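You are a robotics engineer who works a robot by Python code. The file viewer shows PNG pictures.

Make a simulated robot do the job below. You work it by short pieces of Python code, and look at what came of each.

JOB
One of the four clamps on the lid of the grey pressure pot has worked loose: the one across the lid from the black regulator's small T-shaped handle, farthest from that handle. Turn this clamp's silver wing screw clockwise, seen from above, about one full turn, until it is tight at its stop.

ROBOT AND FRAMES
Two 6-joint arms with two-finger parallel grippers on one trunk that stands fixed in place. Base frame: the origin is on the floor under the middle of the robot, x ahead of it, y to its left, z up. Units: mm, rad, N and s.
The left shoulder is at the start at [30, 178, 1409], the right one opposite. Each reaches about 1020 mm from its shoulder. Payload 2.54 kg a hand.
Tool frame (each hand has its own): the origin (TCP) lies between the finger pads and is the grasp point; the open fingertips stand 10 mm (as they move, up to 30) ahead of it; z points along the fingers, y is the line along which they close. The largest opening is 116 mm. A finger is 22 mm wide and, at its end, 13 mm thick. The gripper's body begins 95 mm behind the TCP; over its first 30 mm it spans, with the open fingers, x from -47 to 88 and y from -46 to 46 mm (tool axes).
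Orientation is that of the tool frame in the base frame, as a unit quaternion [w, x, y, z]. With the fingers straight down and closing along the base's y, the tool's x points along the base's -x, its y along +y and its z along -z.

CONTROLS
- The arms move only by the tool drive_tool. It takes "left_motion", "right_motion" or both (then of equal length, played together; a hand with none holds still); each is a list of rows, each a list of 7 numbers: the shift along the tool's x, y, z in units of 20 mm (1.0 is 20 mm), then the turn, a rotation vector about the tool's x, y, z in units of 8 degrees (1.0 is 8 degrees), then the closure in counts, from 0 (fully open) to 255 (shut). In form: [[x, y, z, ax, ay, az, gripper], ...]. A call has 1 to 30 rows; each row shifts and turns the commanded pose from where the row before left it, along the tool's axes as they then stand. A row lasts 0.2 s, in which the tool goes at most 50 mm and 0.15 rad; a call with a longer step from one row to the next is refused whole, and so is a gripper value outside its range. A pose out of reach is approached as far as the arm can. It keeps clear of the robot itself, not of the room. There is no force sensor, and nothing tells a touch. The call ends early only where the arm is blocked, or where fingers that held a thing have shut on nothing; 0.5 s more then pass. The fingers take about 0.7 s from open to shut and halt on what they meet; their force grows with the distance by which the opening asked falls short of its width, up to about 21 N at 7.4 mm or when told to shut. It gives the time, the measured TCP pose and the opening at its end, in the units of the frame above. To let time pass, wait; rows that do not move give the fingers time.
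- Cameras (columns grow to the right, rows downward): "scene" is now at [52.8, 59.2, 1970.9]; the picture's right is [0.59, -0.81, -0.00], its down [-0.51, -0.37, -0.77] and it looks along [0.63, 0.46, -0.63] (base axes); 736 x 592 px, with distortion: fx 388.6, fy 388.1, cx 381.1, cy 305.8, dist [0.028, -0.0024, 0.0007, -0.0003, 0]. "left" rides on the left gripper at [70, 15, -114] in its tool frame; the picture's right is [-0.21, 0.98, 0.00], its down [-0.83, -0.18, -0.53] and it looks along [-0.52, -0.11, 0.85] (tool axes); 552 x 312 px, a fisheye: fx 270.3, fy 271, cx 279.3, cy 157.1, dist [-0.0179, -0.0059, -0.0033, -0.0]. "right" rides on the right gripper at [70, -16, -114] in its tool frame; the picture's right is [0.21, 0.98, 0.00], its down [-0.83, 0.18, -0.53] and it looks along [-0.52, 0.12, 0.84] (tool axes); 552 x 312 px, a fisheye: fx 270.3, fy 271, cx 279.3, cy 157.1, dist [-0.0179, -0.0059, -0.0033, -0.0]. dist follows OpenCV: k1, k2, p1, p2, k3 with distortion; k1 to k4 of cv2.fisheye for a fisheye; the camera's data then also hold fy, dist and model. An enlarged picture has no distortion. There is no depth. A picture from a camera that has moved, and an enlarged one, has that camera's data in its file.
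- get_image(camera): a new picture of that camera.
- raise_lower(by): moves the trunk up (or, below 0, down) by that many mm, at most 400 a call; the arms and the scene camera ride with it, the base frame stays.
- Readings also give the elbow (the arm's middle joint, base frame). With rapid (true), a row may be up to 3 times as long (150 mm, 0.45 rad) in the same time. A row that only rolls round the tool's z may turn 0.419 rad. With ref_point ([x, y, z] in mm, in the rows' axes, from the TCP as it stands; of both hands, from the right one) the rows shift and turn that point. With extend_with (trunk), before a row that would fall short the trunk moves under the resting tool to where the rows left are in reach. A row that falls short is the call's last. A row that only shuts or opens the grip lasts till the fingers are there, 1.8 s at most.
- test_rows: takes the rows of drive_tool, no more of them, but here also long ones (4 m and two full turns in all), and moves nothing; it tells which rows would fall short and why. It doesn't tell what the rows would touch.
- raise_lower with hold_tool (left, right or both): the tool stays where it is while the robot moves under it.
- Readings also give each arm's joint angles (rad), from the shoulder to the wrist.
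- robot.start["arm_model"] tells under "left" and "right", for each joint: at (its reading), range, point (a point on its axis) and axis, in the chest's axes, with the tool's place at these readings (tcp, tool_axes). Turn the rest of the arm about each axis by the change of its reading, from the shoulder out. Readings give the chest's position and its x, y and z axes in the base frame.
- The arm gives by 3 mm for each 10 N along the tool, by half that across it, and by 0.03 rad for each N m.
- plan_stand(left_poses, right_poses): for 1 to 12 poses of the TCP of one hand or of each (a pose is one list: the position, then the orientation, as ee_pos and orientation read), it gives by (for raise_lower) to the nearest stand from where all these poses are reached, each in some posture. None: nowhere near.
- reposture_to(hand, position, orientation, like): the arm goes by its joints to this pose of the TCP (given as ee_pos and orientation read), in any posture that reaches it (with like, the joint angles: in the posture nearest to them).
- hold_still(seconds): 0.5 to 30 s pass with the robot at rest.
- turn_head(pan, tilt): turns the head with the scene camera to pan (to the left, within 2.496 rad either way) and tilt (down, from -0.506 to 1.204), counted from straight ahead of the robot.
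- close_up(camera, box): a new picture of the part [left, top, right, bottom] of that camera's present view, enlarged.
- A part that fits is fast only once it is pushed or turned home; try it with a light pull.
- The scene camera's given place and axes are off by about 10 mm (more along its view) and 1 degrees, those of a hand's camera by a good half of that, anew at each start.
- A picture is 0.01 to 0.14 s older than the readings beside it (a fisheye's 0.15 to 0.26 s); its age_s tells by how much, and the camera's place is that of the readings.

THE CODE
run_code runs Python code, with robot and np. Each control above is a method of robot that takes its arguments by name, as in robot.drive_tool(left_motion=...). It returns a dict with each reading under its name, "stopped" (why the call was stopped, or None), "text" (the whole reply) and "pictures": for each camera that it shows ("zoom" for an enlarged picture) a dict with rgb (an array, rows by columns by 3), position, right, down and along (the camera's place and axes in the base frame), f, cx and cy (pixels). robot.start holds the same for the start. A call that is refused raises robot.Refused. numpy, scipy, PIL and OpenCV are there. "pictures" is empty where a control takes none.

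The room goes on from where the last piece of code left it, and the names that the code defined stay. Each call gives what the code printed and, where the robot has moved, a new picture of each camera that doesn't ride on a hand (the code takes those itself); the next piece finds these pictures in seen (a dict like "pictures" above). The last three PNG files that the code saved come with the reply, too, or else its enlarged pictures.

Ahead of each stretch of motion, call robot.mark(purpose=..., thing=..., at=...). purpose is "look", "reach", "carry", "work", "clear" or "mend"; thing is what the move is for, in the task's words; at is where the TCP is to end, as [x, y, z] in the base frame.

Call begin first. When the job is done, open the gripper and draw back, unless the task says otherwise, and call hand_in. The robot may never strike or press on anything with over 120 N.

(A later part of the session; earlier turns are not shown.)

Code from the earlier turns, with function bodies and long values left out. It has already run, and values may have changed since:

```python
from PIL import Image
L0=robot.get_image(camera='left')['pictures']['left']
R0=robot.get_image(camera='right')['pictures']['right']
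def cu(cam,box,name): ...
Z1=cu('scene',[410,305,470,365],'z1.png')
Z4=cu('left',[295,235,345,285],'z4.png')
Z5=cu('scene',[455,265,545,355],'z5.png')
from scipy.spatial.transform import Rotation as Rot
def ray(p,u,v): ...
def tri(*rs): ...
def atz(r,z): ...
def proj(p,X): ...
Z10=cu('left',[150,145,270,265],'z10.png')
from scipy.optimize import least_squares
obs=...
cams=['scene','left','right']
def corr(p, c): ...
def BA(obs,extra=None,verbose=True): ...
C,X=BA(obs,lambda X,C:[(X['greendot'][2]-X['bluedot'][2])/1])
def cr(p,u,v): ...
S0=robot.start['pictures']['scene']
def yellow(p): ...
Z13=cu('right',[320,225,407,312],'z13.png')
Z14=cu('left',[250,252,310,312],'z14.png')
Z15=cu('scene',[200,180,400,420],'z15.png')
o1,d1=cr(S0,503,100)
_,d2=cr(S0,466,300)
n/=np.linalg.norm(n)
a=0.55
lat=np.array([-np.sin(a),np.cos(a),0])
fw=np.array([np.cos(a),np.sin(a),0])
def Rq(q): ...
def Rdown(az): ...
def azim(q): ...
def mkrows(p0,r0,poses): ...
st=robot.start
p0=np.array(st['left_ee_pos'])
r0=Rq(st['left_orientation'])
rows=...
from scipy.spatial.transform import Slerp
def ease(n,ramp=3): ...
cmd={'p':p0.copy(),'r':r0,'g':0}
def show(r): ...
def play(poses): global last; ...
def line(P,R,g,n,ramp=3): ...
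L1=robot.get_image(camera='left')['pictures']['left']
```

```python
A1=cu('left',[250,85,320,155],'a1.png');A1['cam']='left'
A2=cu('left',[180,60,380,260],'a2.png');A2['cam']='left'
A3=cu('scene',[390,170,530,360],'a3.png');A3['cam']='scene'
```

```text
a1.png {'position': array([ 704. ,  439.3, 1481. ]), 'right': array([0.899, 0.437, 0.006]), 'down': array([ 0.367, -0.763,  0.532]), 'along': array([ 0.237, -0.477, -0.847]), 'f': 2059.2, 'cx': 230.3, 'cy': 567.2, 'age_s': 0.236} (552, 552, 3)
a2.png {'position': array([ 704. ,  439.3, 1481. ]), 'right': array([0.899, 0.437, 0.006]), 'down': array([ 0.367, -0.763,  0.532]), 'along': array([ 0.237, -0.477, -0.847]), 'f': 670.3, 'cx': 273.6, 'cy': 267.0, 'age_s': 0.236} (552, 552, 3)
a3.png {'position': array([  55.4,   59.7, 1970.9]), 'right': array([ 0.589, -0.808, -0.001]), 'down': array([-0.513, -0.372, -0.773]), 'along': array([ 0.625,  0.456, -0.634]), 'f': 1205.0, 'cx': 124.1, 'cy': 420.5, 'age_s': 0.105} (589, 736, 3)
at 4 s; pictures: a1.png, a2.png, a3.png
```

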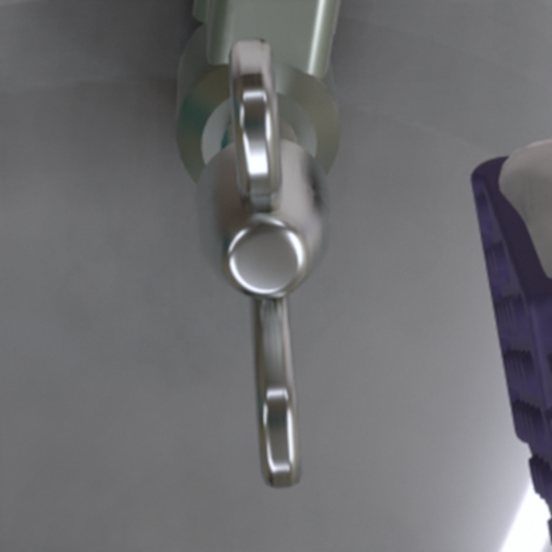

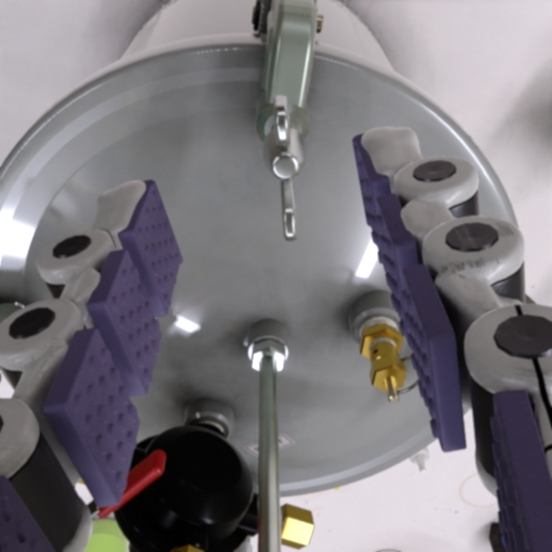

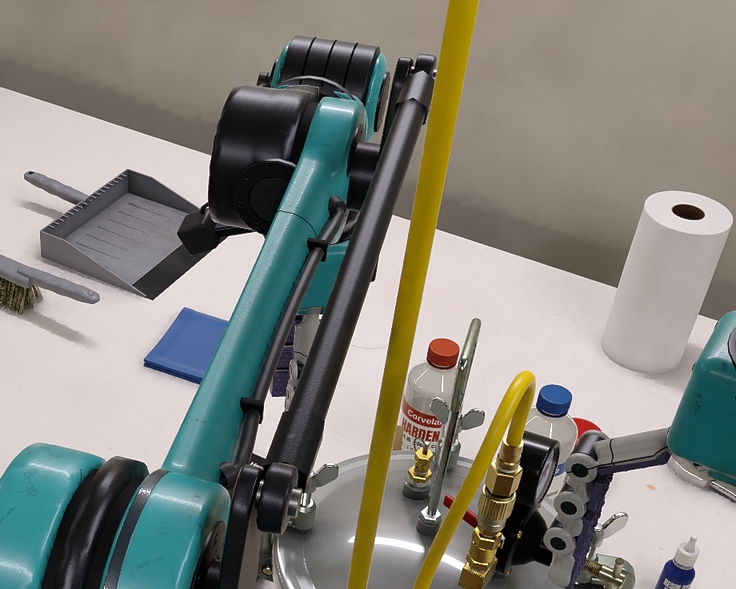

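```python
obs['hub'].append((A1,266,259))
obs['safety']=[(Z5,231,314),(Z14,395,345),(A2,393,397)]
obs['handlebase']=[(Z5,241,464),(Z14,270,174),(A2,268,356)]
obs['Tbtn'].append((L1,375,23.2))
obs['cloth1'].append((L1,529,23.5))
obs['cloth2'].append((L1,515,66))
obs['backhub']=[(Z14,424,418),(Z5,285,252)]
del obs['backhub']
C,X=BA(obs,lambda X,C:[(X['greendot'][2]-X['bluedot'][2])/1,(X['pencil'][2]-3-X['bluedot'][2])/2,(X['cloth2'][2]-6-X['bluedot'][2])/4])
print('wing L top',tri(cr(Z1,303,136),cr(Z4,333,324),cr(A1,254,97)))
print('wing R top',tri(cr(Z1,457,144),cr(Z4,216,385),cr(A1,280,468)))
for zz in (1283,1286):
    a_=atz(cr(A1,254,97),zz);b_=atz(cr(A1,280,468),zz);print(a_,b_,(a_+b_)/2,np.degrees(np.arctan2(*(a_-b_)[1::-1])))
Pm=np.array(last['left_ee_pos']);Rm=Rq(last['left_orientation'])
def toolray(p,u,v,Pm,Rm,c=True):
    o,d=cr(p,u,v) if c else ray(p,u,v)
    return Rm.inv().apply(o-Pm),Rm.inv().apply(d)
for c in (False,True):
  for nm,(u,v),y in [('Ltip near',(154,181),-22.15),('Ltip far',(183,260),-22.15),('Rtip near',(353,139),22.15),('Lbase near',(131,236),-22.15),('Lbase far',(167,314),-22.15)]:
    o,d=toolray(A2,u,v,Pm,Rm,c);print(c,nm,o+d*(y-o[1])/d[1], o+d*((11 if 'near' in nm else -11)-o[0])/d[0])
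```

```text
cost 16.235481341322835
scene [-1.225  0.607  0.713] [-0.384 -0.588  6.294]
left [-0.24   0.359  0.317] [ 0.45  -0.06  -5.065]
right [ 0.132  0.178 -0.233] [-1.565 -5.787 -3.192]
hub [ 749.   362.8 1279.2] [1.9 2.3 3.6] [(1.5, -0.0), (-1.6, 1.3), (0.1, -1.0)]
fronthub [ 677.3  211.4 1276.4] [2.  1.5 3.8] [(0.5, 2.9), (-0.0, -0.3), (0.7, 1.0)]
safety [ 830.2  295.4 1287.8] [2.1 2.1 3.6] [(0.0, -0.7), (-0.2, -0.1), (-0.0, -0.1)]
redcap [1224.1  416.5 1092.5] [6.5 3.6 5.4] [(2.3, 3.3), (0.7, 0.0), (0.4, 0.4)]
bluecap [1227.   279.9 1082.4] [14.1  4.5 10.5] [(-0.1, 0.2), (-0.0, 0.1)]
yellowtip [1018.   -46.1 1012.4] [4.6 2.7 5.7] [(0.7, -0.2), (0.6, -0.2), (-0.1, -0.1)]
greentip [1092.1   14.2 1004.6] [52.1  3.5 49.6] [(-0.2, -0.2), (-0.2, -0.1)]
bluetip [1174.5   84.5 1003. ] [40.4  3.2 35. ] [(0.1, -0.3), (0.0, -0.2)]
greendot [967.  -30.8 905.9] [4.2 2.7 6.4] [(0.1, -0.2), (-0.2, -0.3), (0.3, 0.0)]
bluedot [ 767.2 -102.7  905.9] [2.8 2.7 6.5] [(-0.2, -0.2), (-0.3, -0.2)]
Tbtn [901.  509.6 927.2] [4.2 3.6 6.1] [(0.1, 0.6), (0.0, 0.2), (0.1, -0.4)]
disp1 [914.8 595.7 922.8] [7.5 4.8 8.7] [(-0.0, -0.1), (-0.0, -0.0)]
disp2 [893.  597.1 920. ] [7.4 4.9 8.8] [(-0.0, 0.6), (0.1, 0.1)]
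cloth1 [1335.6  854.1  909.6] [11.8  8.   8.7] [(-0.1, 0.3), (0.0, 0.0), (0.0, 0.2)]
cloth2 [1357.1  693.4  911.6] [9.7 6.  7. ] [(-0.9, -0.2), (0.1, -0.1), (-0.5, 1.2)]
mould1 [702.1  60.7 962.7] [2.3 1.9 5.6] [(-0.5, 0.4), (-0.2, 0.1), (0.0, 0.3)]
pencil [1333.2 -207.1  908.9] [7.5 4.3 6.7] [(0.0, -0.2), (-0.1, -0.2)]
label1 [ 699.1  167.7 1077. ] [2.1 1.7 4.7] [(-0.7, 0.2), (-0.2, 0.4), (-0.2, -0.0)]
pin [ 726.   380.1 1169.5] [3.6 2.5 4.9] [(0.2, -2.6), (-0.3, -0.5)]
handlebase [ 788.7  267.  1253.6] [1.8 1.9 3.6] [(-1.0, -2.1), (0.5, -2.3), (0.1, 1.1)]
wing L top (array([ 738.327,  380.631, 1290.356]), [0.3, 1.1, 1.3])
wing R top (array([ 758.89 ,  346.3  , 1290.142]), [0.4, 1.0, 0.7])
[ 739.191  379.633 1283.   ] [ 760.973  342.003 1283.   ] [ 750.082  360.818 1283.   ] 120.06357767028183
[ 738.657  380.558 1286.   ] [ 760.116  343.485 1286.   ] [ 749.386  362.022 1286.   ] 120.06357767028189
False Ltip near [ 16.661 -22.15   13.674] [ 11.    -26.166  27.45 ]
False Ltip far [ -3.833 -22.15   15.041] [-11.    -25.798  27.692]
False Rtip near [-13.32   22.15   87.652] [11.    19.971 28.166]
False Lbase near [ 17.563 -22.15  -10.922] [ 11.    -26.888   2.175]
False Lbase far [ -2.148 -22.15   -7.677] [-11.    -26.764   5.484]
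True Ltip near [ 15.815 -22.15   15.946] [ 11.    -25.445  27.507]
True Ltip far [ -5.711 -22.15   17.19 ] [-11.    -24.757  26.425]
True Rtip near [10.723 22.15  28.409] [11.    22.121 27.743]
True Lbase near [ 17.178 -22.15  -10.437] [ 11.    -26.484   1.758]
True Lbase far [ -3.467 -22.15   -7.171] [-11.    -25.976   3.923]
at 4 s; pictures: none, as the robot has not moved
```

```python
off=np.array(last['left_ee_pos'])-cmd['p'];print(off)
robot.mark(purpose='reach',thing='silver wing screw of the loose clamp',at=[750,363,1296])
play(line(np.array([750,363.5,1328])-off,Rdown(120),170,4,2))
L2=robot.get_image(camera='left')['pictures']['left'];L2['cam']='left'
h=proj(corr(L2,C['left']),X['hub']);print(h)
B1=cu('left',[int(h[0]-60),int(h[1]-60),int(h[0]+60),int(h[1]+60)],'b1.png');B1['cam']='left'
B2=cu('left',[170,70,390,290],'b2.png');B2['cam']='left'
B3=cu('scene',[400,220,520,380],'b3.png');B3['cam']='scene'
print(proj(corr(B1,C['left']),X['hub']))
```

```text
[ 0.7 -1.4  2.9]
stopped None
time 5.3
left_ee_pos [750.6, 363.9, 1328.0]
left_orientation [0.0, 0.5, 0.866, 0.0]
left_finger_gap 38.5
left_joint angles [0.253, 1.075, 0.0, 1.573, 0.0, 1.567, -1.299]
left_elbow [331.2, 254.9, 1575.1]
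chest position [6.1, 1.4, 1408.2]
az 119.99854443834528 zaxis [ 0.  0. -1.]
[274.612 115.001]
b1.png {'position': array([ 729.1,  430.7, 1442.5]), 'right': array([ 0.953,  0.302, -0.001]), 'down': array([ 0.255, -0.805,  0.535]), 'along': array([ 0.161, -0.51 , -0.845]), 'f': 1158.3, 'cx': 301.1, 'cy': 471.9, 'age_s': 0.218} (552, 552, 3)
b2.png {'position': array([ 729.1,  430.7, 1442.5]), 'right': array([ 0.953,  0.302, -0.001]), 'down': array([ 0.255, -0.805,  0.535]), 'along': array([ 0.161, -0.51 , -0.845]), 'f': 577.4, 'cx': 273.8, 'cy': 212.2, 'age_s': 0.218} (552, 552, 3)
b3.png {'position': array([  55.7,   59.7, 1970.9]), 'right': array([ 0.589, -0.808, -0.001]), 'down': array([-0.513, -0.372, -0.773]), 'along': array([ 0.625,  0.456, -0.634]), 'f': 1429.4, 'cx': 78.5, 'cy': 315.7, 'age_s': 0.12} (589, 736, 3)
[280.838 290.401]
at 5 s; pictures: scene, b1.png, b2.png, b3.png
```

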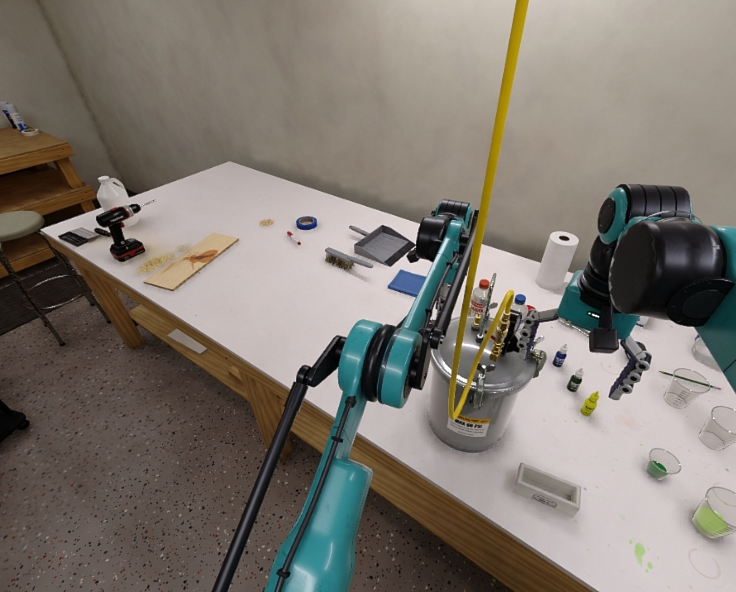

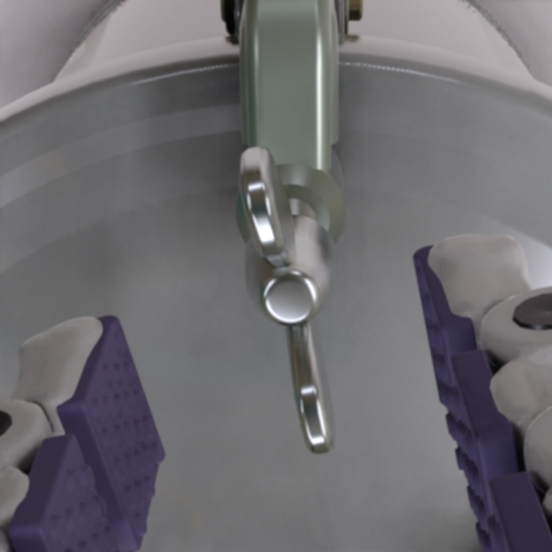

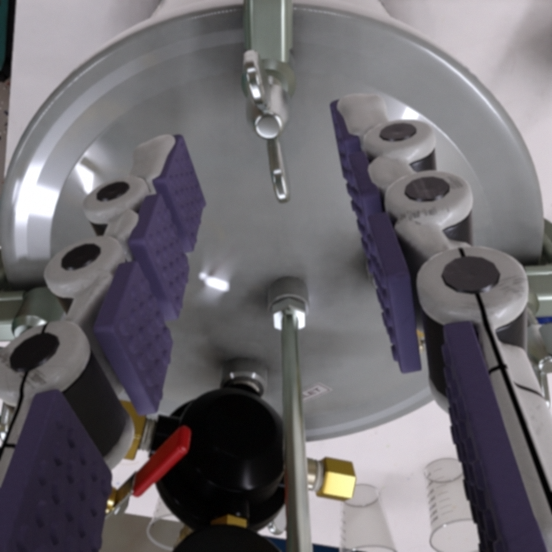

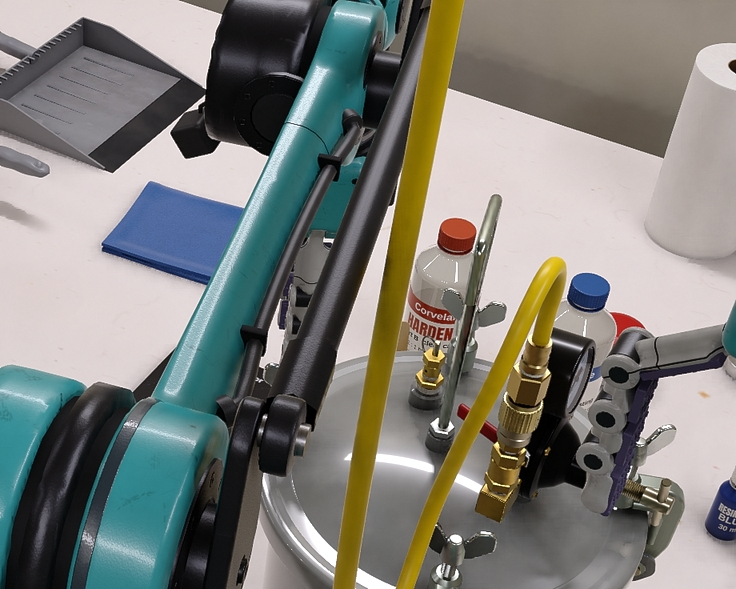

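```python
obs['hub'].append((B1,290,298))
obs['handlebase'].append((B2,290,316))
Pm=np.array(last['left_ee_pos']);Rm=Rq(last['left_orientation'])
def extra(X,C):
    r=[(X['greendot'][2]-X['bluedot'][2])/1,(X['pencil'][2]-3-X['bluedot'][2])/2,(X['cloth2'][2]-6-X['bluedot'][2])/4]
    pts=[]
    for (u,v),x in [((116,315),11),((166,455),-11),((413,252),11)]:
        o,d=ray(corr(B1,C['left']),u,v);o=Rm.inv().apply(o-Pm);d=Rm.inv().apply(d)
        pts.append(o+d*(x-o[0])/d[0])
    extra.pts=pts
    r+=[(pts[0][1]+pts[2][1])/1.0,(pts[0][2]-pts[2][2])/1.5,(pts[0][2]-pts[1][2])/2]
    return r
C,X=BA(obs,extra,verbose=False)
print(np.degrees(C['left'][:3]),C['left'][3:],extra.pts)
print(X['hub'],[tuple((proj(corr(p,C[p['cam']]),X['hub'])-[u,v]).round(1).tolist()) for p,u,v in obs['hub']])
print(tri(cr(A1,266,259),cr(B1,290,298)),tri(cr(A1,266,259),cr(B1,290,298),cr(Z4,267,316)))
for zz in (1275,1279,1283): print(atz(cr(B1,290,298),zz))
a_=atz(cr(B1,254,187),1290);b_=atz(cr(B1,318,441),1290);print(a_,b_,(a_+b_)/2,np.degrees(np.arctan2(*(a_-b_)[1::-1])))
```

```text
[-0.318  0.128  0.778] [ 1.412  3.925 -1.153] [array([ 11.   , -19.446,  14.028]), array([-11.   , -19.715,  15.705]), array([11.   , 17.868, 13.384])]
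[ 752.087  358.148 1280.426] [(3.3, 0.2), (-3.2, 1.2), (4.5, 5.9), (-2.3, -3.2)]
(array([ 753.331,  355.026, 1272.756]), [0.6, 0.6]) (array([ 751.899,  358.503, 1280.577]), [0.6, 0.9, 0.5])
[ 753.294  355.398 1275.   ]
[ 752.777  357.113 1279.   ]
[ 752.26   358.829 1283.   ]
[ 741.85   376.274 1290.   ] [ 762.542  339.811 1290.   ] [ 752.196  358.042 1290.   ] 119.57501719869623
at 5 s; pictures: none, as the robot has not moved
```

```python
def crop(p,box,s,name):
    Image.fromarray(p['rgb']).crop(box).resize(((box[2]-box[0])*s,(box[3]-box[1])*s),Image.BICUBIC).save(name)
crop(L0,(370,90,470,210),7,'c1.png')
crop(L0,(100,140,200,260),7,'c2.png')
B4=cu('left',[205,110,275,180],'b4.png');B4['cam']='left'
```

```text
b4.png {'position': array([ 729.1,  430.7, 1442.5]), 'right': array([ 0.953,  0.302, -0.001]), 'down': array([ 0.255, -0.805,  0.535]), 'along': array([ 0.161, -0.51 , -0.845]), 'f': 2047.8, 'cx': 584.3, 'cy': 371.9, 'age_s': 0.218} (552, 552, 3)
at 5 s; pictures: c1.png, c2.png, b4.png
```

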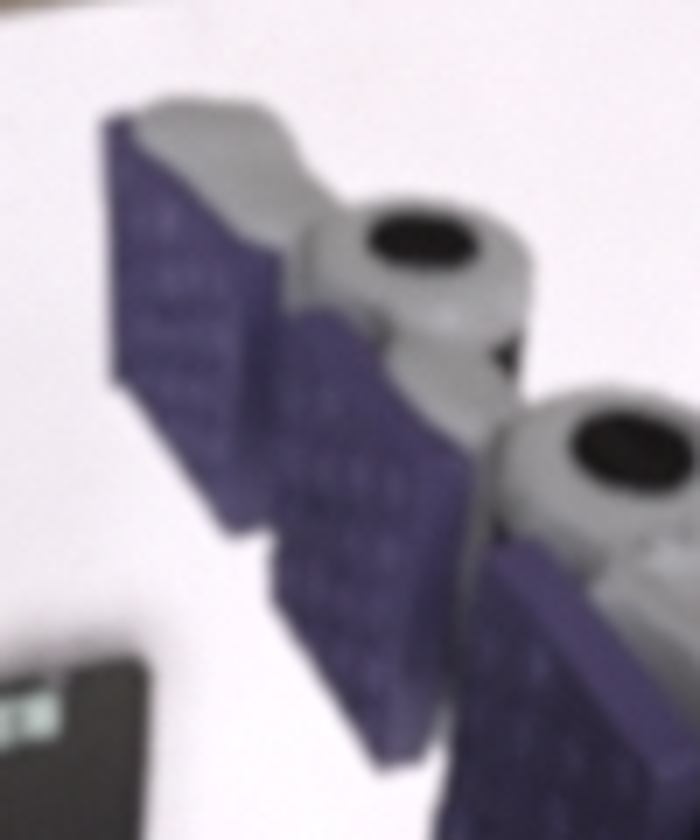

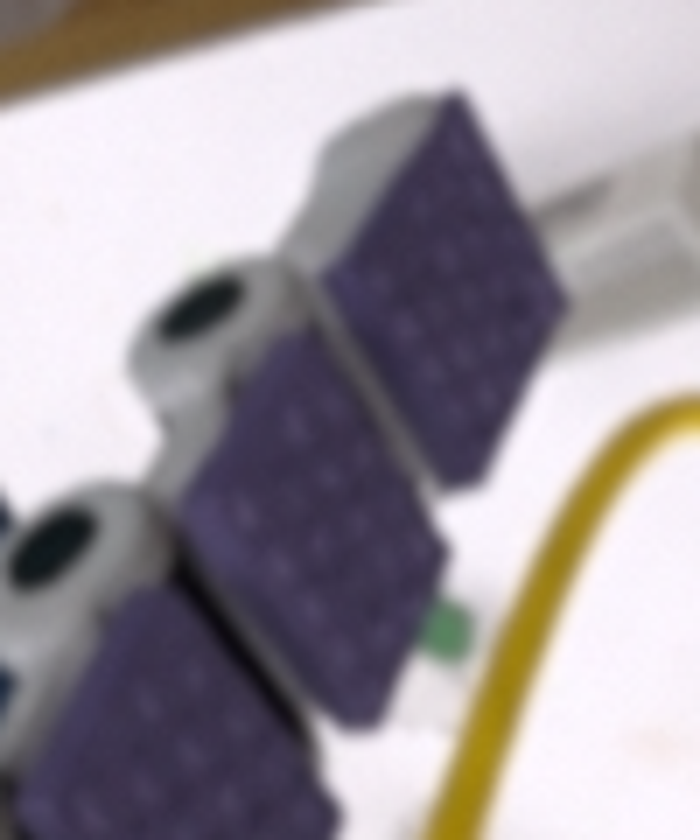

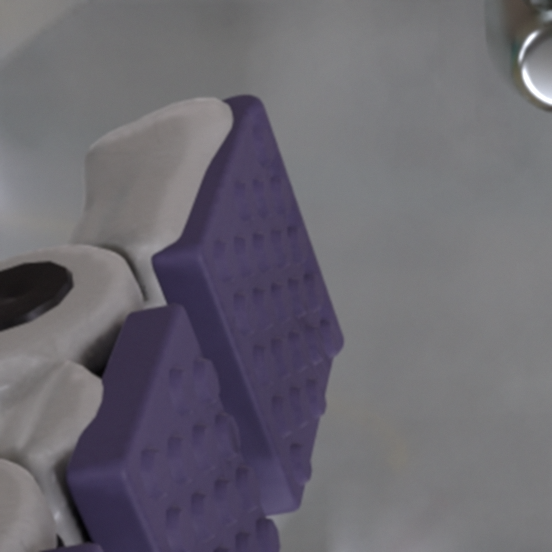

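```python
T0=(np.array(robot.start['left_ee_pos']),Rq(robot.start['left_orientation']))
T1=(np.array([735.7,376.6,1367.9]),Rq([0.002,0.436,0.9,0.003]))
T2=(Pm,Rm)
# nominal camera in the tool frame
camT=dict(position=Rm.inv().apply(L2['position']-Pm),right=Rm.inv().apply(L2['right']),down=Rm.inv().apply(L2['down']),along=Rm.inv().apply(L2['along']))
print(camT, T0[1].inv().apply(L0['position']-T0[0]), T1[1].inv().apply(L1['position']-T1[0]))
def intool(p): q=dict(p);q.update(camT);return q
c1=lambda u,v:(L0,370+u/7-0.5,90+v/7-0.5)
# (picture,u,v), sx, sy, opening index, tip(0)/base(1)
pads=[((Z10,120,39),1,-1,0,0),((Z10,189,166),-1,-1,0,0),((Z10,125,281),-1,-1,0,1),((Z10,46,166),1,-1,0,1),
 (c1(100,117),1,1,0,0),(c1(113,382),-1,1,0,0),(c1(229,543),-1,1,0,1),
 ((A2,154,180),1,-1,1,0),((A2,183,260),-1,-1,1,0),((A1,470,172),1,1,1,0),((A1,518,440),-1,1,1,0),
 ((B4,259,95),1,-1,2,0),((B4,345,345),-1,-1,2,0),((B4,197,256),1,-1,2,1),((B4,298,511),-1,-1,2,1),((B1,413,252),1,1,2,0)]
gaps=[115.9,44.3,38.5]
def BA2(obs,pads,gaps):
    names=list(obs);X0=np.array([X[n] if n in X else tri(*[ray(*o) for o in obs[n]])[0] for n in names])
    sig={'scene':np.array([.012,.012,.012,6,6,10]),'left':np.array([.007,.007,.007,3.5,3.5,5]),'right':np.array([.007,.007,.007,3.5,3.5,5])}
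    keys=sorted({tuple(p['position']) for n in names for p,_,_ in obs[n] if p['cam']=='left'});nk=len(keys);ng=len(gaps)
    def un(x):
        C={c:x[6*i:6*i+6]*sig[c] for i,c in enumerate(cams)};k=18
        N=x[k:k+6*nk].reshape(-1,6);k+=6*nk
        F=x[k:k+3+ng];k+=3+ng
        return C,N,F,x[k:].reshape(-1,3)
    def res(x):
        C,N,F,XX=un(x);r=list(x[:18+6*nk])
        for n,P in zip(names,XX):
            for p,u,v in obs[n]:
                c=C[p['cam']]
                if p['cam']=='left': c=c+N[keys.index(tuple(p['position']))]*[.002,.002,.002,.5,.5,.5]
                r+=list((proj(corr(p,c),P)-[u,v])/max(1.0,p['f']*0.0009))
        w,b,l=F[:3];r+=[(w-11)/0.7,(b-0.5)/0.7];pr=[]
        for (p,u,v),sx,sy,k,tb in pads:
            e=(proj(corr(intool(p),C['left']),[sx*w,sy*(gaps[k]/2+b),F[3+k]-tb*l])-[u,v])/(p['f']*0.003);r+=list(e);pr.append(e.round(1).tolist())
        res.pr=pr
        return np.array(r)
    s=least_squares(res,np.r_[np.zeros(18+6*nk),11,0.5,24,10,[28]*(ng-1),X0.ravel()])
    C,N,F,XX=un(s.x);sd=un(np.sqrt(np.diag(np.linalg.inv(s.jac.T@s.jac))))
    print('cost',s.cost,'left',np.degrees(C['left'][:3]),C['left'][3:],'F',F,sd[2]);print(N);print(res.pr)
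    print('hub',XX[0],sd[3][0])
    return C,dict(zip(names,XX))
C,X=BA2(obs,pads,gaps)
```

```text
{'position': array([  68.601,   14.779, -114.5  ]), 'right': array([-0.215,  0.976,  0.001]), 'down': array([-0.825, -0.182, -0.535]), 'along': array([-0.522, -0.116,  0.845])} [  69.953   15.1   -113.121] [  68.74    14.796 -113.065]
cost 40.954372847856774 left [-0.282  0.107  0.834] [ 2.51   1.86  -3.233] F [10.571  0.509 23.9    0.488 19.032 20.169] [0.132 0.254 0.428 3.121 3.212 3.209]
[[ 0.055  0.309 -0.452 -0.111  0.096  0.153]
 [-0.924  0.406  0.124  0.646  0.667 -0.185]
 [ 0.572 -0.435 -0.052 -0.573 -0.671 -0.022]]
[[-0.2, 0.9], [-0.4, -0.5], [0.8, 1.5], [-1.3, -3.9], [0.3, 1.1], [-0.2, -1.2], [-0.5, 2.0], [-0.4, 1.2], [-0.9, 0.1], [0.4, 0.2], [0.0, -1.8], [-0.5, 0.6], [-1.0, -1.4], [1.9, 0.4], [1.5, 0.9], [0.2, -0.1]]
hub [ 752.348  360.349 1278.729] [0.556 0.808 3.436]
at 5 s; pictures: none, as the robot has not moved
```

```python
off=np.array([1.0,-1.2,2.9])
robot.mark(purpose='reach',thing='silver wing screw of the loose clamp',at=[752.3,360.3,1289])
play(line(np.array([752.3,360.3,1289])-off,Rdown(119.7),170,4,2))
def look(tag,box=(215,110,335,230)):
    L=robot.get_image(camera='left')['pictures']['left'];L['cam']='left'
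    Image.fromarray(L['rgb']).resize((1104,624)).save(f'l_{tag}.png')
    z=robot.close_up(camera='left', box=list(box))['pictures']['zoom'];z['cam']='left'
    Image.fromarray(z['rgb']).save(f'z_{tag}.png')
    print('pred hub',proj(corr(z,C['left']),X['hub']))
    return L,z
L3,D1=look('3')
```

```text
stopped None
time 6.5
left_ee_pos [751.2, 360.1, 1289.7]
left_orientation [0.001, 0.502, 0.865, 0.0]
left_finger_gap 38.5
left_joint angles [0.248, 1.091, 0.0, 1.674, 0.0, 1.567, -1.302]
left_elbow [336.0, 256.2, 1573.0]
chest position [6.3, 1.5, 1408.2]
az 119.74274978395924 zaxis [ 0.002 -0.001 -1.   ]
pred hub [276.216 149.466]
at 7 s; pictures: scene, l_3.png, z_3.png
```

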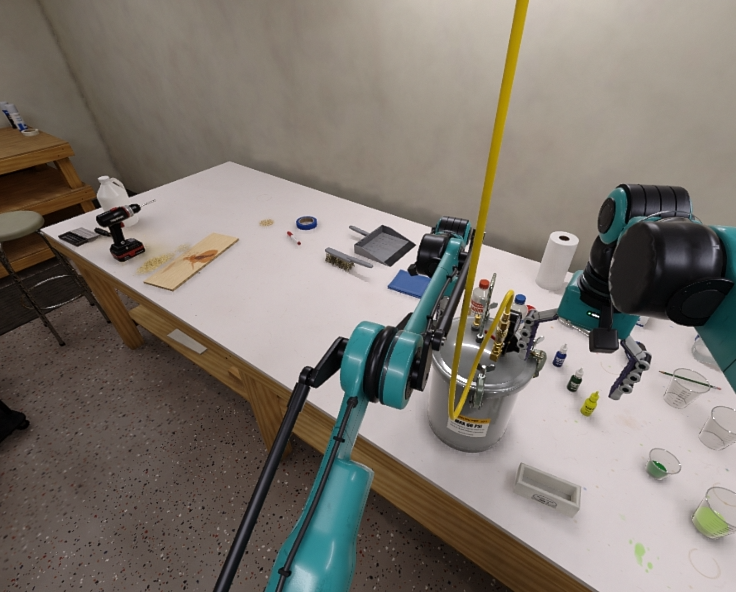

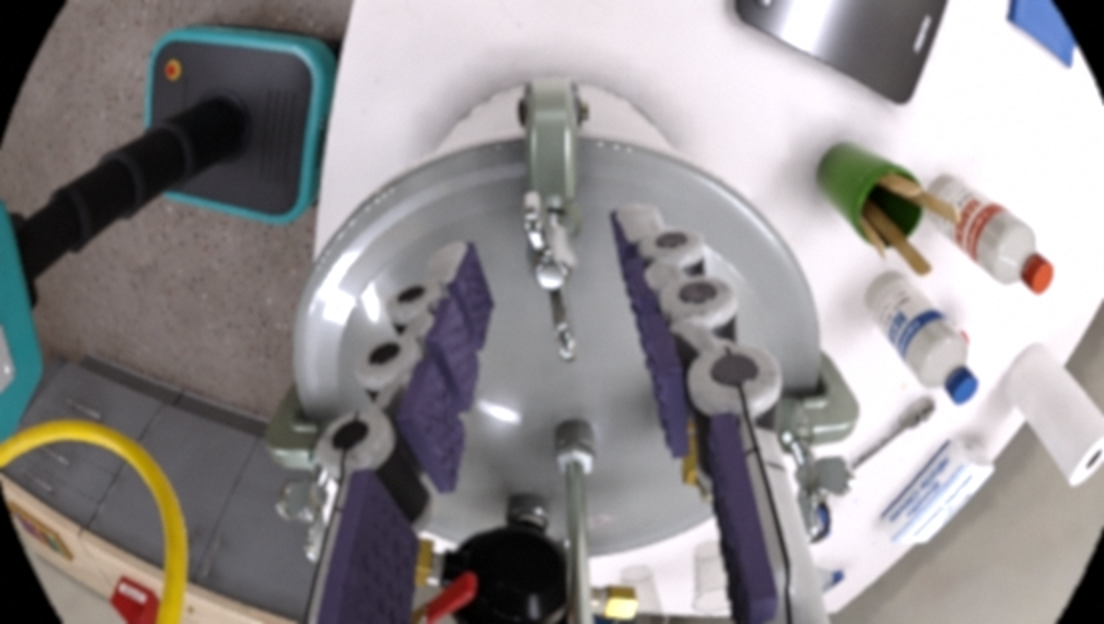

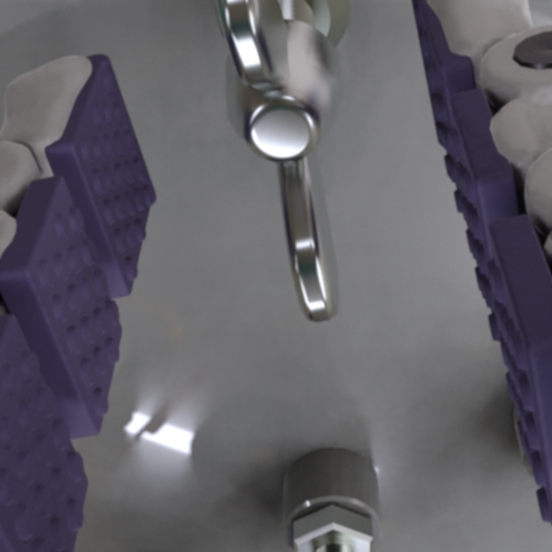

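```python
obs['hub'].append((D1,281,132))
C,X=BA2(obs,pads,gaps)
print(tri(cr(D1,281,132),cr(B1,290,298)),tri(cr(D1,281,132),cr(B1,290,298),cr(A1,266,259)))
T3=(np.array(last['left_ee_pos']),Rq(last['left_orientation']))
print(T3[1].inv().apply(L3['position']-T3[0]))
D2=cu('left',[245,85,315,155],'d2.png');D2['cam']='left'
for p,(u,v),w in [(A1,(266,259),77),(B1,(290,298),55),(D1,(281,132),70)]:
    dep=(X['hub']-corr(p,C['left'])['position'])@p['along'];print(p['f'],dep,w*dep/p['f'])
```

```text
cost 45.000041497869255 left [-0.171  0.161  0.836] [ 2.364  2.095 -3.297] F [10.576  0.539 23.961  0.56  19.192 20.316] [0.132 0.255 0.428 3.121 3.212 3.208]
[[-0.021  0.494 -0.449 -0.158  0.033  0.11 ]
 [-0.406  0.461  0.146  1.035 -0.089 -0.141]
 [ 1.283 -0.247  0.002 -0.275 -1.605 -0.148]
 [-1.031 -0.284 -0.031 -0.494  1.736  0.107]]
[[-0.2, 0.9], [-0.4, -0.4], [0.8, 1.6], [-1.3, -4.0], [0.2, 1.1], [-0.3, -1.2], [-0.5, 1.9], [-0.4, 1.2], [-0.9, 0.1], [0.4, 0.2], [0.0, -1.8], [-0.5, 0.6], [-1.0, -1.4], [2.0, 0.3], [1.5, 0.9], [0.2, -0.1]]
hub [ 752.431  360.96  1277.737] [0.454 0.776 3.419]
(array([ 756.757,  347.278, 1248.823]), [0.1, 0.1]) (array([ 754.755,  354.57 , 1263.523]), [0.4, 0.9, 0.6])
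[  70.095   16.782 -113.605]
d2.png {'position': array([ 730.8,  429.4, 1403.2]), 'right': array([ 0.956,  0.294, -0.001]), 'down': array([ 0.249, -0.807,  0.535]), 'along': array([ 0.157, -0.512, -0.845]), 'f': 2059.2, 'cx': 270.2, 'cy': 566.6, 'age_s': 0.23} (552, 552, 3)
2059.2 224.17360864952846 8.38256015249305
1158.3 181.8355740858929 8.634167810346291
1189.3 147.69545400826624 8.6930814601687
at 7 s; pictures: d2.png
```

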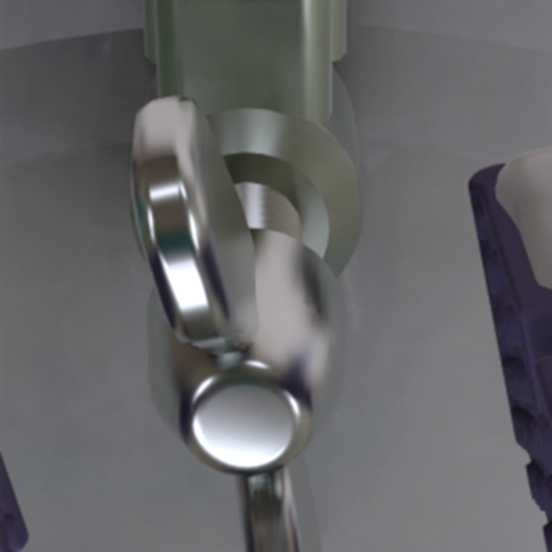

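```python
def tray(p,u,v): return ray(corr(intool(p),C['left']),u,v)
for zt in (8,11,14,17):
    print(atz(tray(D2,246,418),zt), atz(tray(D1,281,132),zt))
a_=atz(tray(D2,165,182),0);b_=atz(tray(D1,318,305),0);print(a_,b_,(a_+b_)/2,np.linalg.norm(a_-b_))
# boss top centre ray, on the same axis
for zt in (44,48,52): print(atz(tray(D2,266,214),zt))
```

```text
[1.635 1.211 8.   ] [1.253 0.968 8.   ]
[ 0.058  0.834 11.   ] [-0.333  0.586 11.   ]
[-1.52   0.458 14.   ] [-1.919  0.203 14.   ]
[-3.097  0.081 17.   ] [-3.506 -0.179 17.   ]
[22.831  1.196  0.   ] [-19.29    0.789   0.   ] [1.771 0.992 0.   ] 42.12380088248338
[ 1.292  2.853 44.   ]
[-0.353  2.503 48.   ]
[-1.998  2.152 52.   ]
at 7 s; pictures: none, as the robot has not moved
```

```python
robot.mark(purpose='reach',thing='silver wing screw of the loose clamp',at=[752.5,360.8,1287])
Pg=cmd['p']+np.array([0.6,0.35,-2])
play([(cmd['p']+(Pg-cmd['p'])*0.6,cmd['r'],205),(Pg,cmd['r'],240),(Pg,cmd['r'],255)])
L4,E1=look('4',(230,85,330,185))
```

```text
stopped None
time 7.4
left_ee_pos [752.7, 360.7, 1289.3]
left_orientation [0.003, 0.503, 0.864, 0.001]
left_finger_gap 14.8
left_joint angles [0.248, 1.089, 0.0, 1.679, 0.0, 1.56, -1.304]
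left_elbow [336.0, 256.2, 1573.0]
chest position [6.0, 1.2, 1408.3]
az 119.58556334825245 zaxis [ 0.006 -0.001 -1.   ]
pred hub [243.519 322.844]
at 7 s; pictures: scene, l_4.png, z_4.png
```

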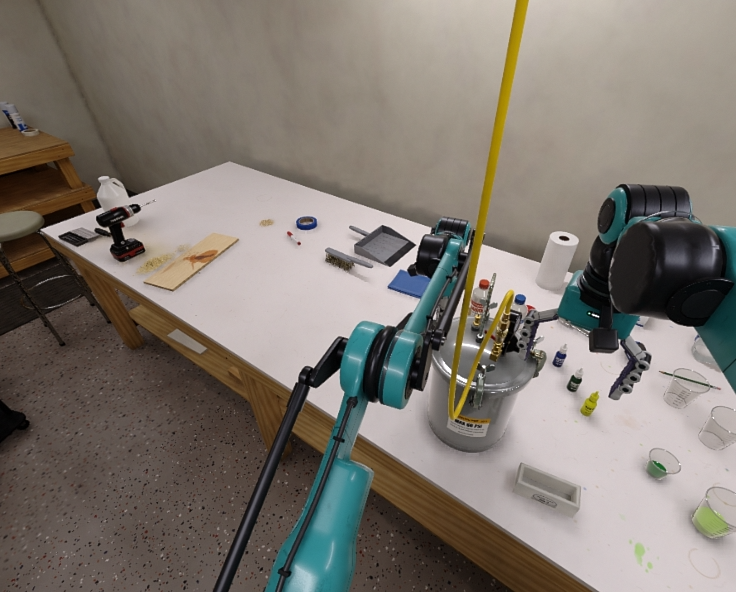

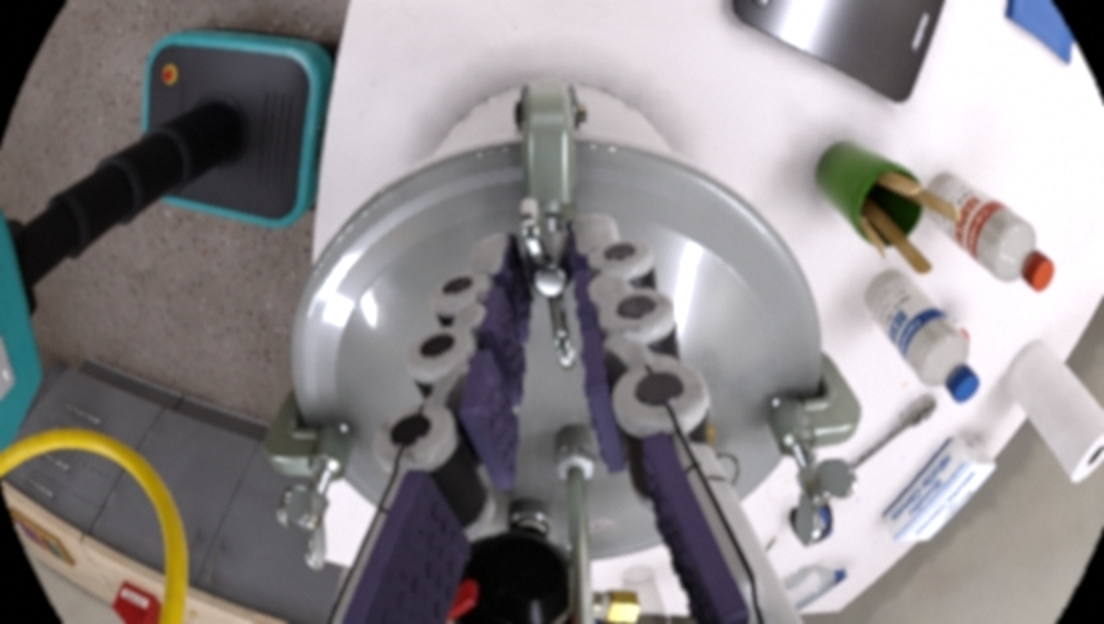

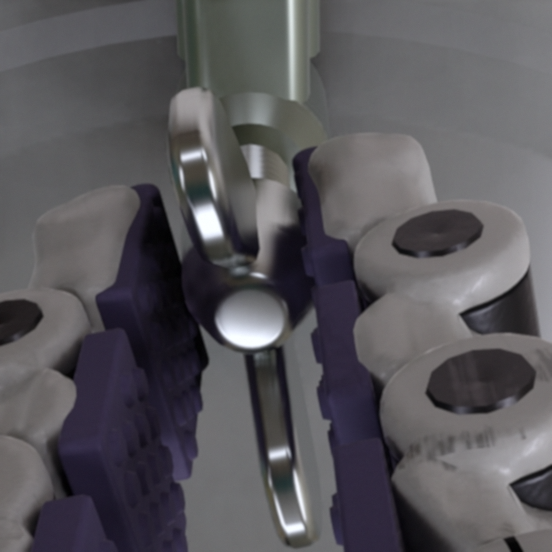

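```python
cmd['az']=119.7
def roll(az,n,g=255,dz=0,ramp=2):
    a0=cmd['az'];return [(cmd['p']+np.array([0,0,dz*s]),Rdown(a0+(az-a0)*s),g) for s in ease(n,ramp)]
robot.mark(purpose='work',thing='silver wing screw of the loose clamp',at=[752.5,360.8,1287])
play(roll(27,8,dz=-0.4));cmd['az']=27
L5,E2=look('5',(230,85,330,185))
```

```text
stopped None
time 9.6
left_ee_pos [753.2, 361.2, 1287.1]
left_orientation [0.001, 0.972, 0.237, 0.003]
left_finger_gap 14.8
left_joint angles [0.25, 1.093, 0.0, 1.676, 0.003, 1.56, -2.915]
left_elbow [334.1, 256.4, 1572.5]
chest position [5.1, 1.9, 1407.7]
az 27.406295617866295 zaxis [ 0.006 -0.001 -1.   ]
pred hub [250.175 324.924]
at 10 s; pictures: scene, l_5.png, z_5.png
```

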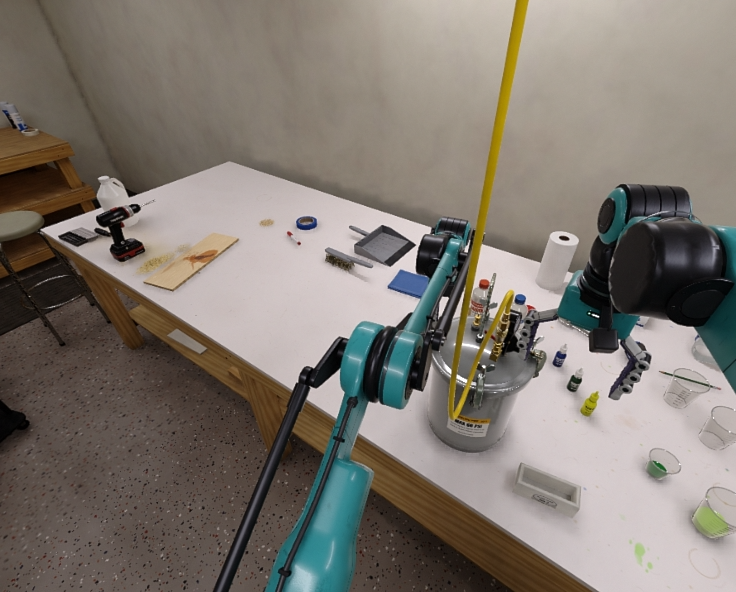

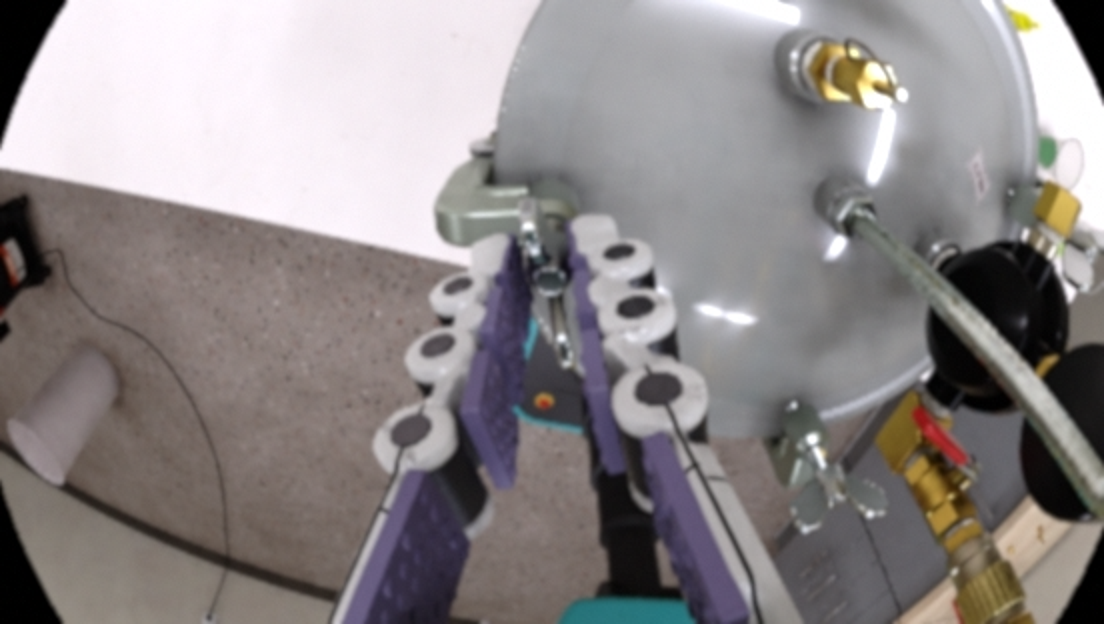

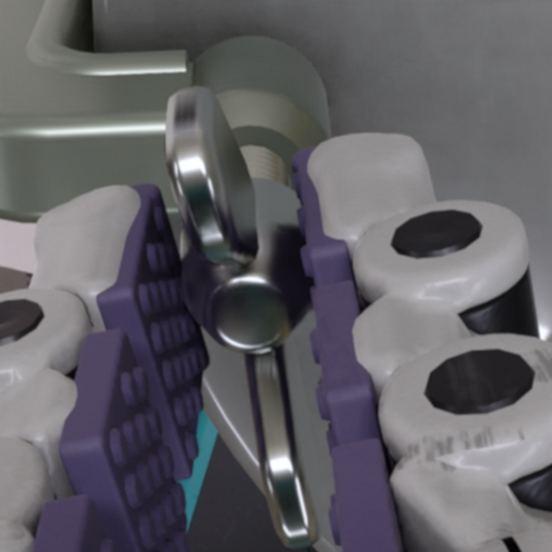

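```python
def regrip(az):
    ps=[(cmd['p'],cmd['r'],120)]+roll(az,10,g=120)
    ps[-2]=(ps[-2][0],ps[-2][1],150);ps[-1]=(ps[-1][0],ps[-1][1],185)
    ps.append((ps[-1][0],ps[-1][1],255))
    play(ps);cmd['az']=az
robot.mark(purpose='reach',thing='silver wing screw of the loose clamp',at=[752.5,360.8,1287])
regrip(207.5)
L6,E3=look('6',(230,85,330,185))
```

```text
stopped None
time 13.5
left_ee_pos [751.4, 360.0, 1286.4]
left_orientation [-0.001, -0.238, 0.971, 0.001]
left_finger_gap 14.8
left_joint angles [0.246, 1.1, 0.0, 1.677, -0.002, 1.569, 0.236]
left_elbow [336.9, 255.4, 1571.2]
chest position [4.9, 2.0, 1407.7]
az 207.5443925207825 zaxis [-0.002  0.001 -1.   ]
pred hub [247.859 317.587]
at 14 s; pictures: scene, l_6.png, z_6.png
```

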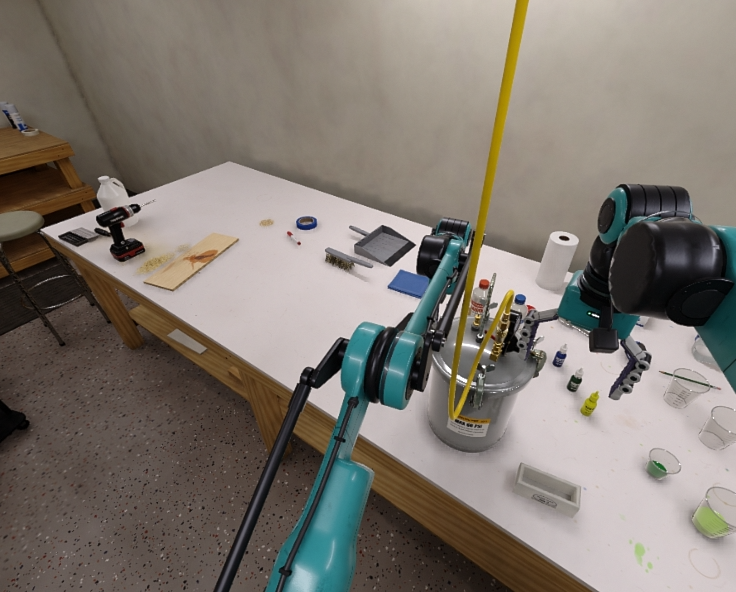

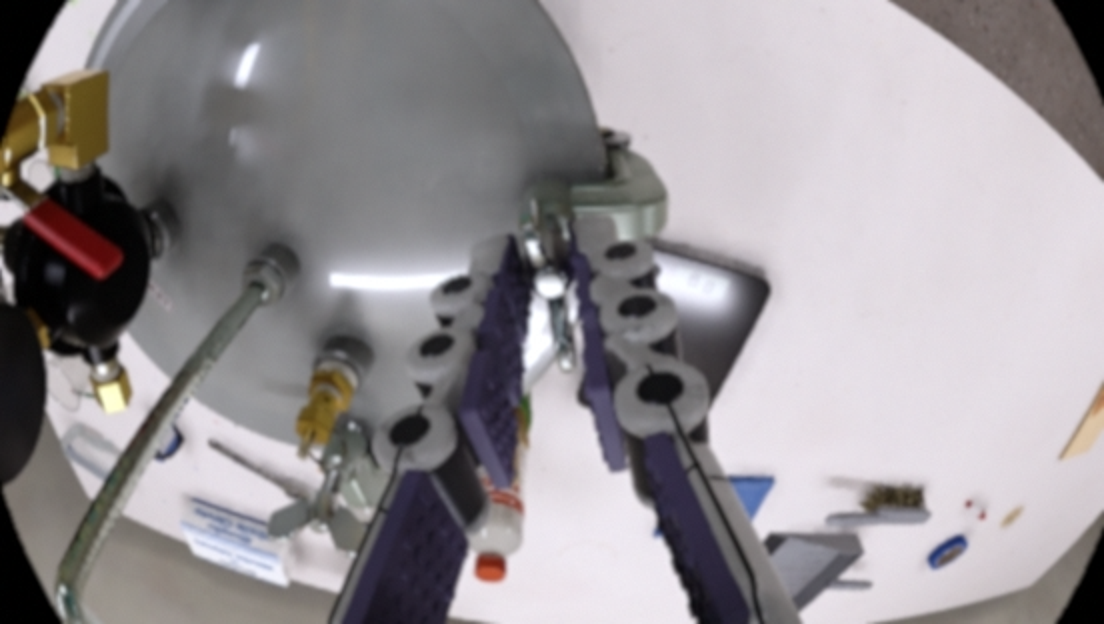

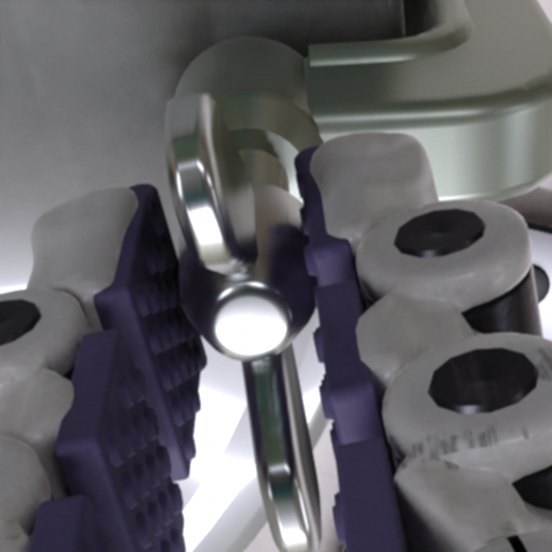

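```python
robot.mark(purpose='work',thing='silver wing screw of the loose clamp',at=[752.5,360.8,1286])
play(roll(27,14,dz=-0.7));cmd['az']=27
L7,E4=look('7',(230,85,330,185))
```

```text
stopped None
time 16.9
left_ee_pos [752.6, 362.0, 1286.4]
left_orientation [0.001, 0.973, 0.231, 0.002]
left_finger_gap 14.8
left_joint angles [0.248, 1.093, 0.0, 1.684, 0.003, 1.564, -2.923]
left_elbow [334.1, 256.3, 1571.1]
chest position [5.4, 2.3, 1407.7]
az 26.710963887999647 zaxis [ 0.004 -0.001 -1.   ]
pred hub [245.261 336.298]
at 17 s; pictures: scene, l_7.png, z_7.png
```

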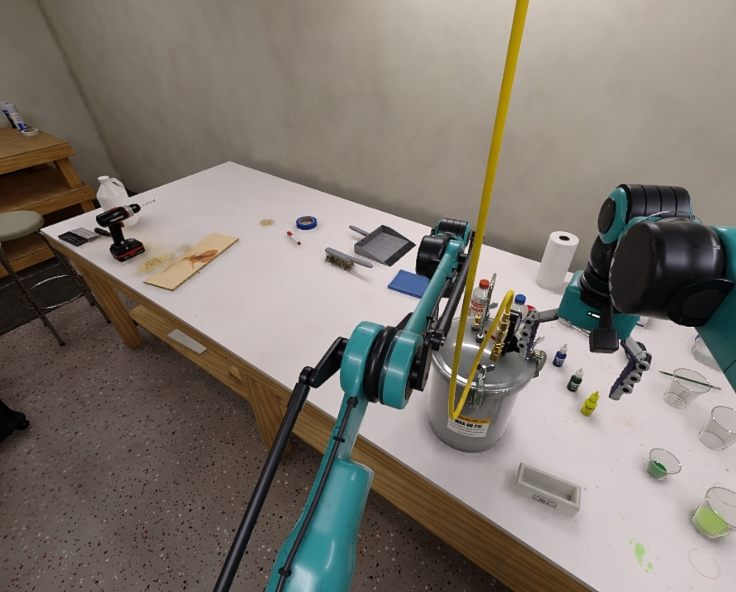

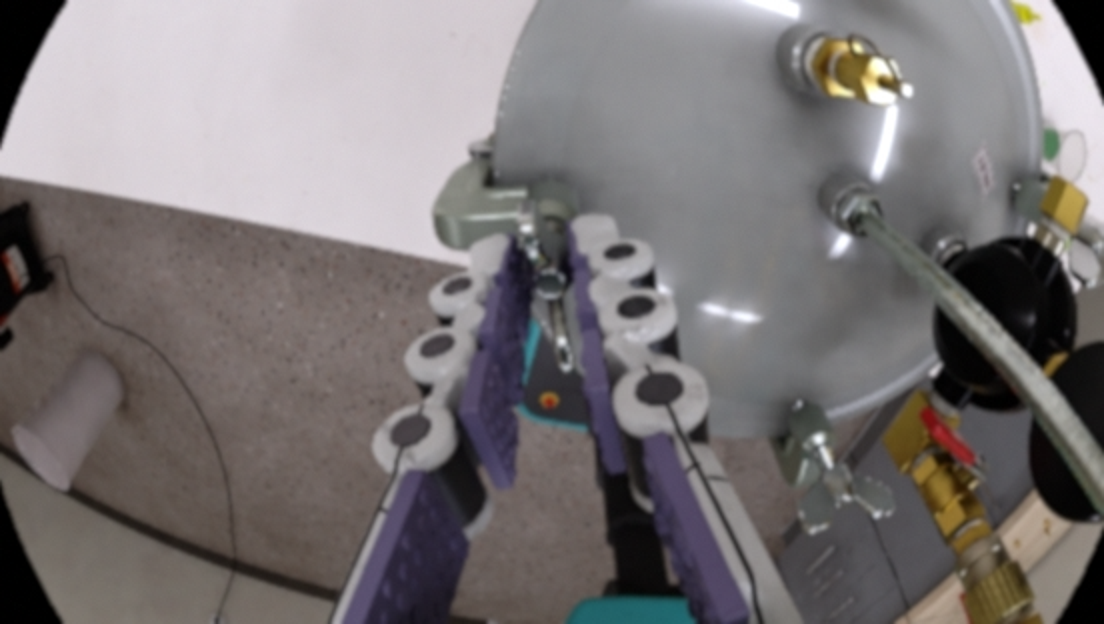

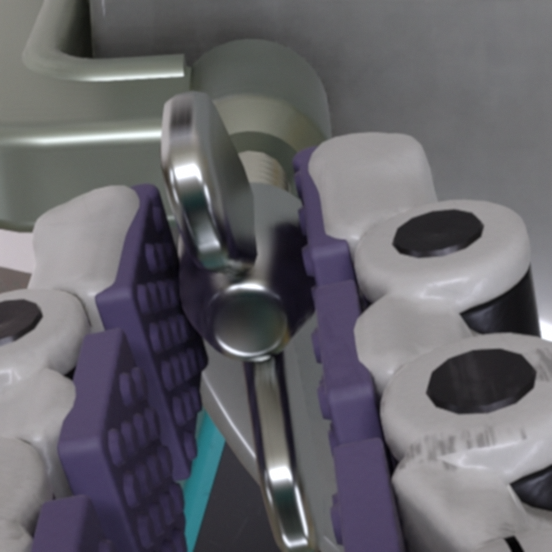

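```python
robot.mark(purpose='reach',thing='silver wing screw of the loose clamp',at=[752.5,360.8,1286])
regrip(207.5)
L8,E5=look('8',(230,85,330,185))
if last['stopped'] is None and 13<last['left_finger_gap']<17:
    robot.mark(purpose='work',thing='silver wing screw of the loose clamp',at=[752.5,360.8,1286])
    play(roll(115,10,dz=-0.4));cmd['az']=115
    L9,E6=look('9',(230,85,330,185))
```

```text
stopped None
time 21.5
left_ee_pos [752.7, 361.7, 1285.4]
left_orientation [-0.001, -0.237, 0.972, 0.001]
left_finger_gap 15.1
left_joint angles [0.246, 1.096, 0.0, 1.682, -0.003, 1.567, 0.232]
left_elbow [333.5, 255.6, 1568.7]
chest position [5.1, 2.1, 1407.7]
az 207.40588156737283 zaxis [-0.002  0.001 -1.   ]
pred hub [247.594 338.865]
stopped None
time 24.1
left_ee_pos [752.7, 361.9, 1285.5]
left_orientation [0.002, 0.538, 0.843, 0.003]
left_finger_gap 14.7
left_joint angles [0.248, 1.087, 0.0, 1.691, 0.0, 1.56, -1.382]
left_elbow [335.3, 254.1, 1572.0]
chest position [5.2, 2.2, 1407.7]
az 114.90818347210435 zaxis [ 0.007  0.003 -1.   ]
pred hub [244.921 329.041]
at 24 s; pictures: scene, z_8.png, l_9.png, z_9.png
```

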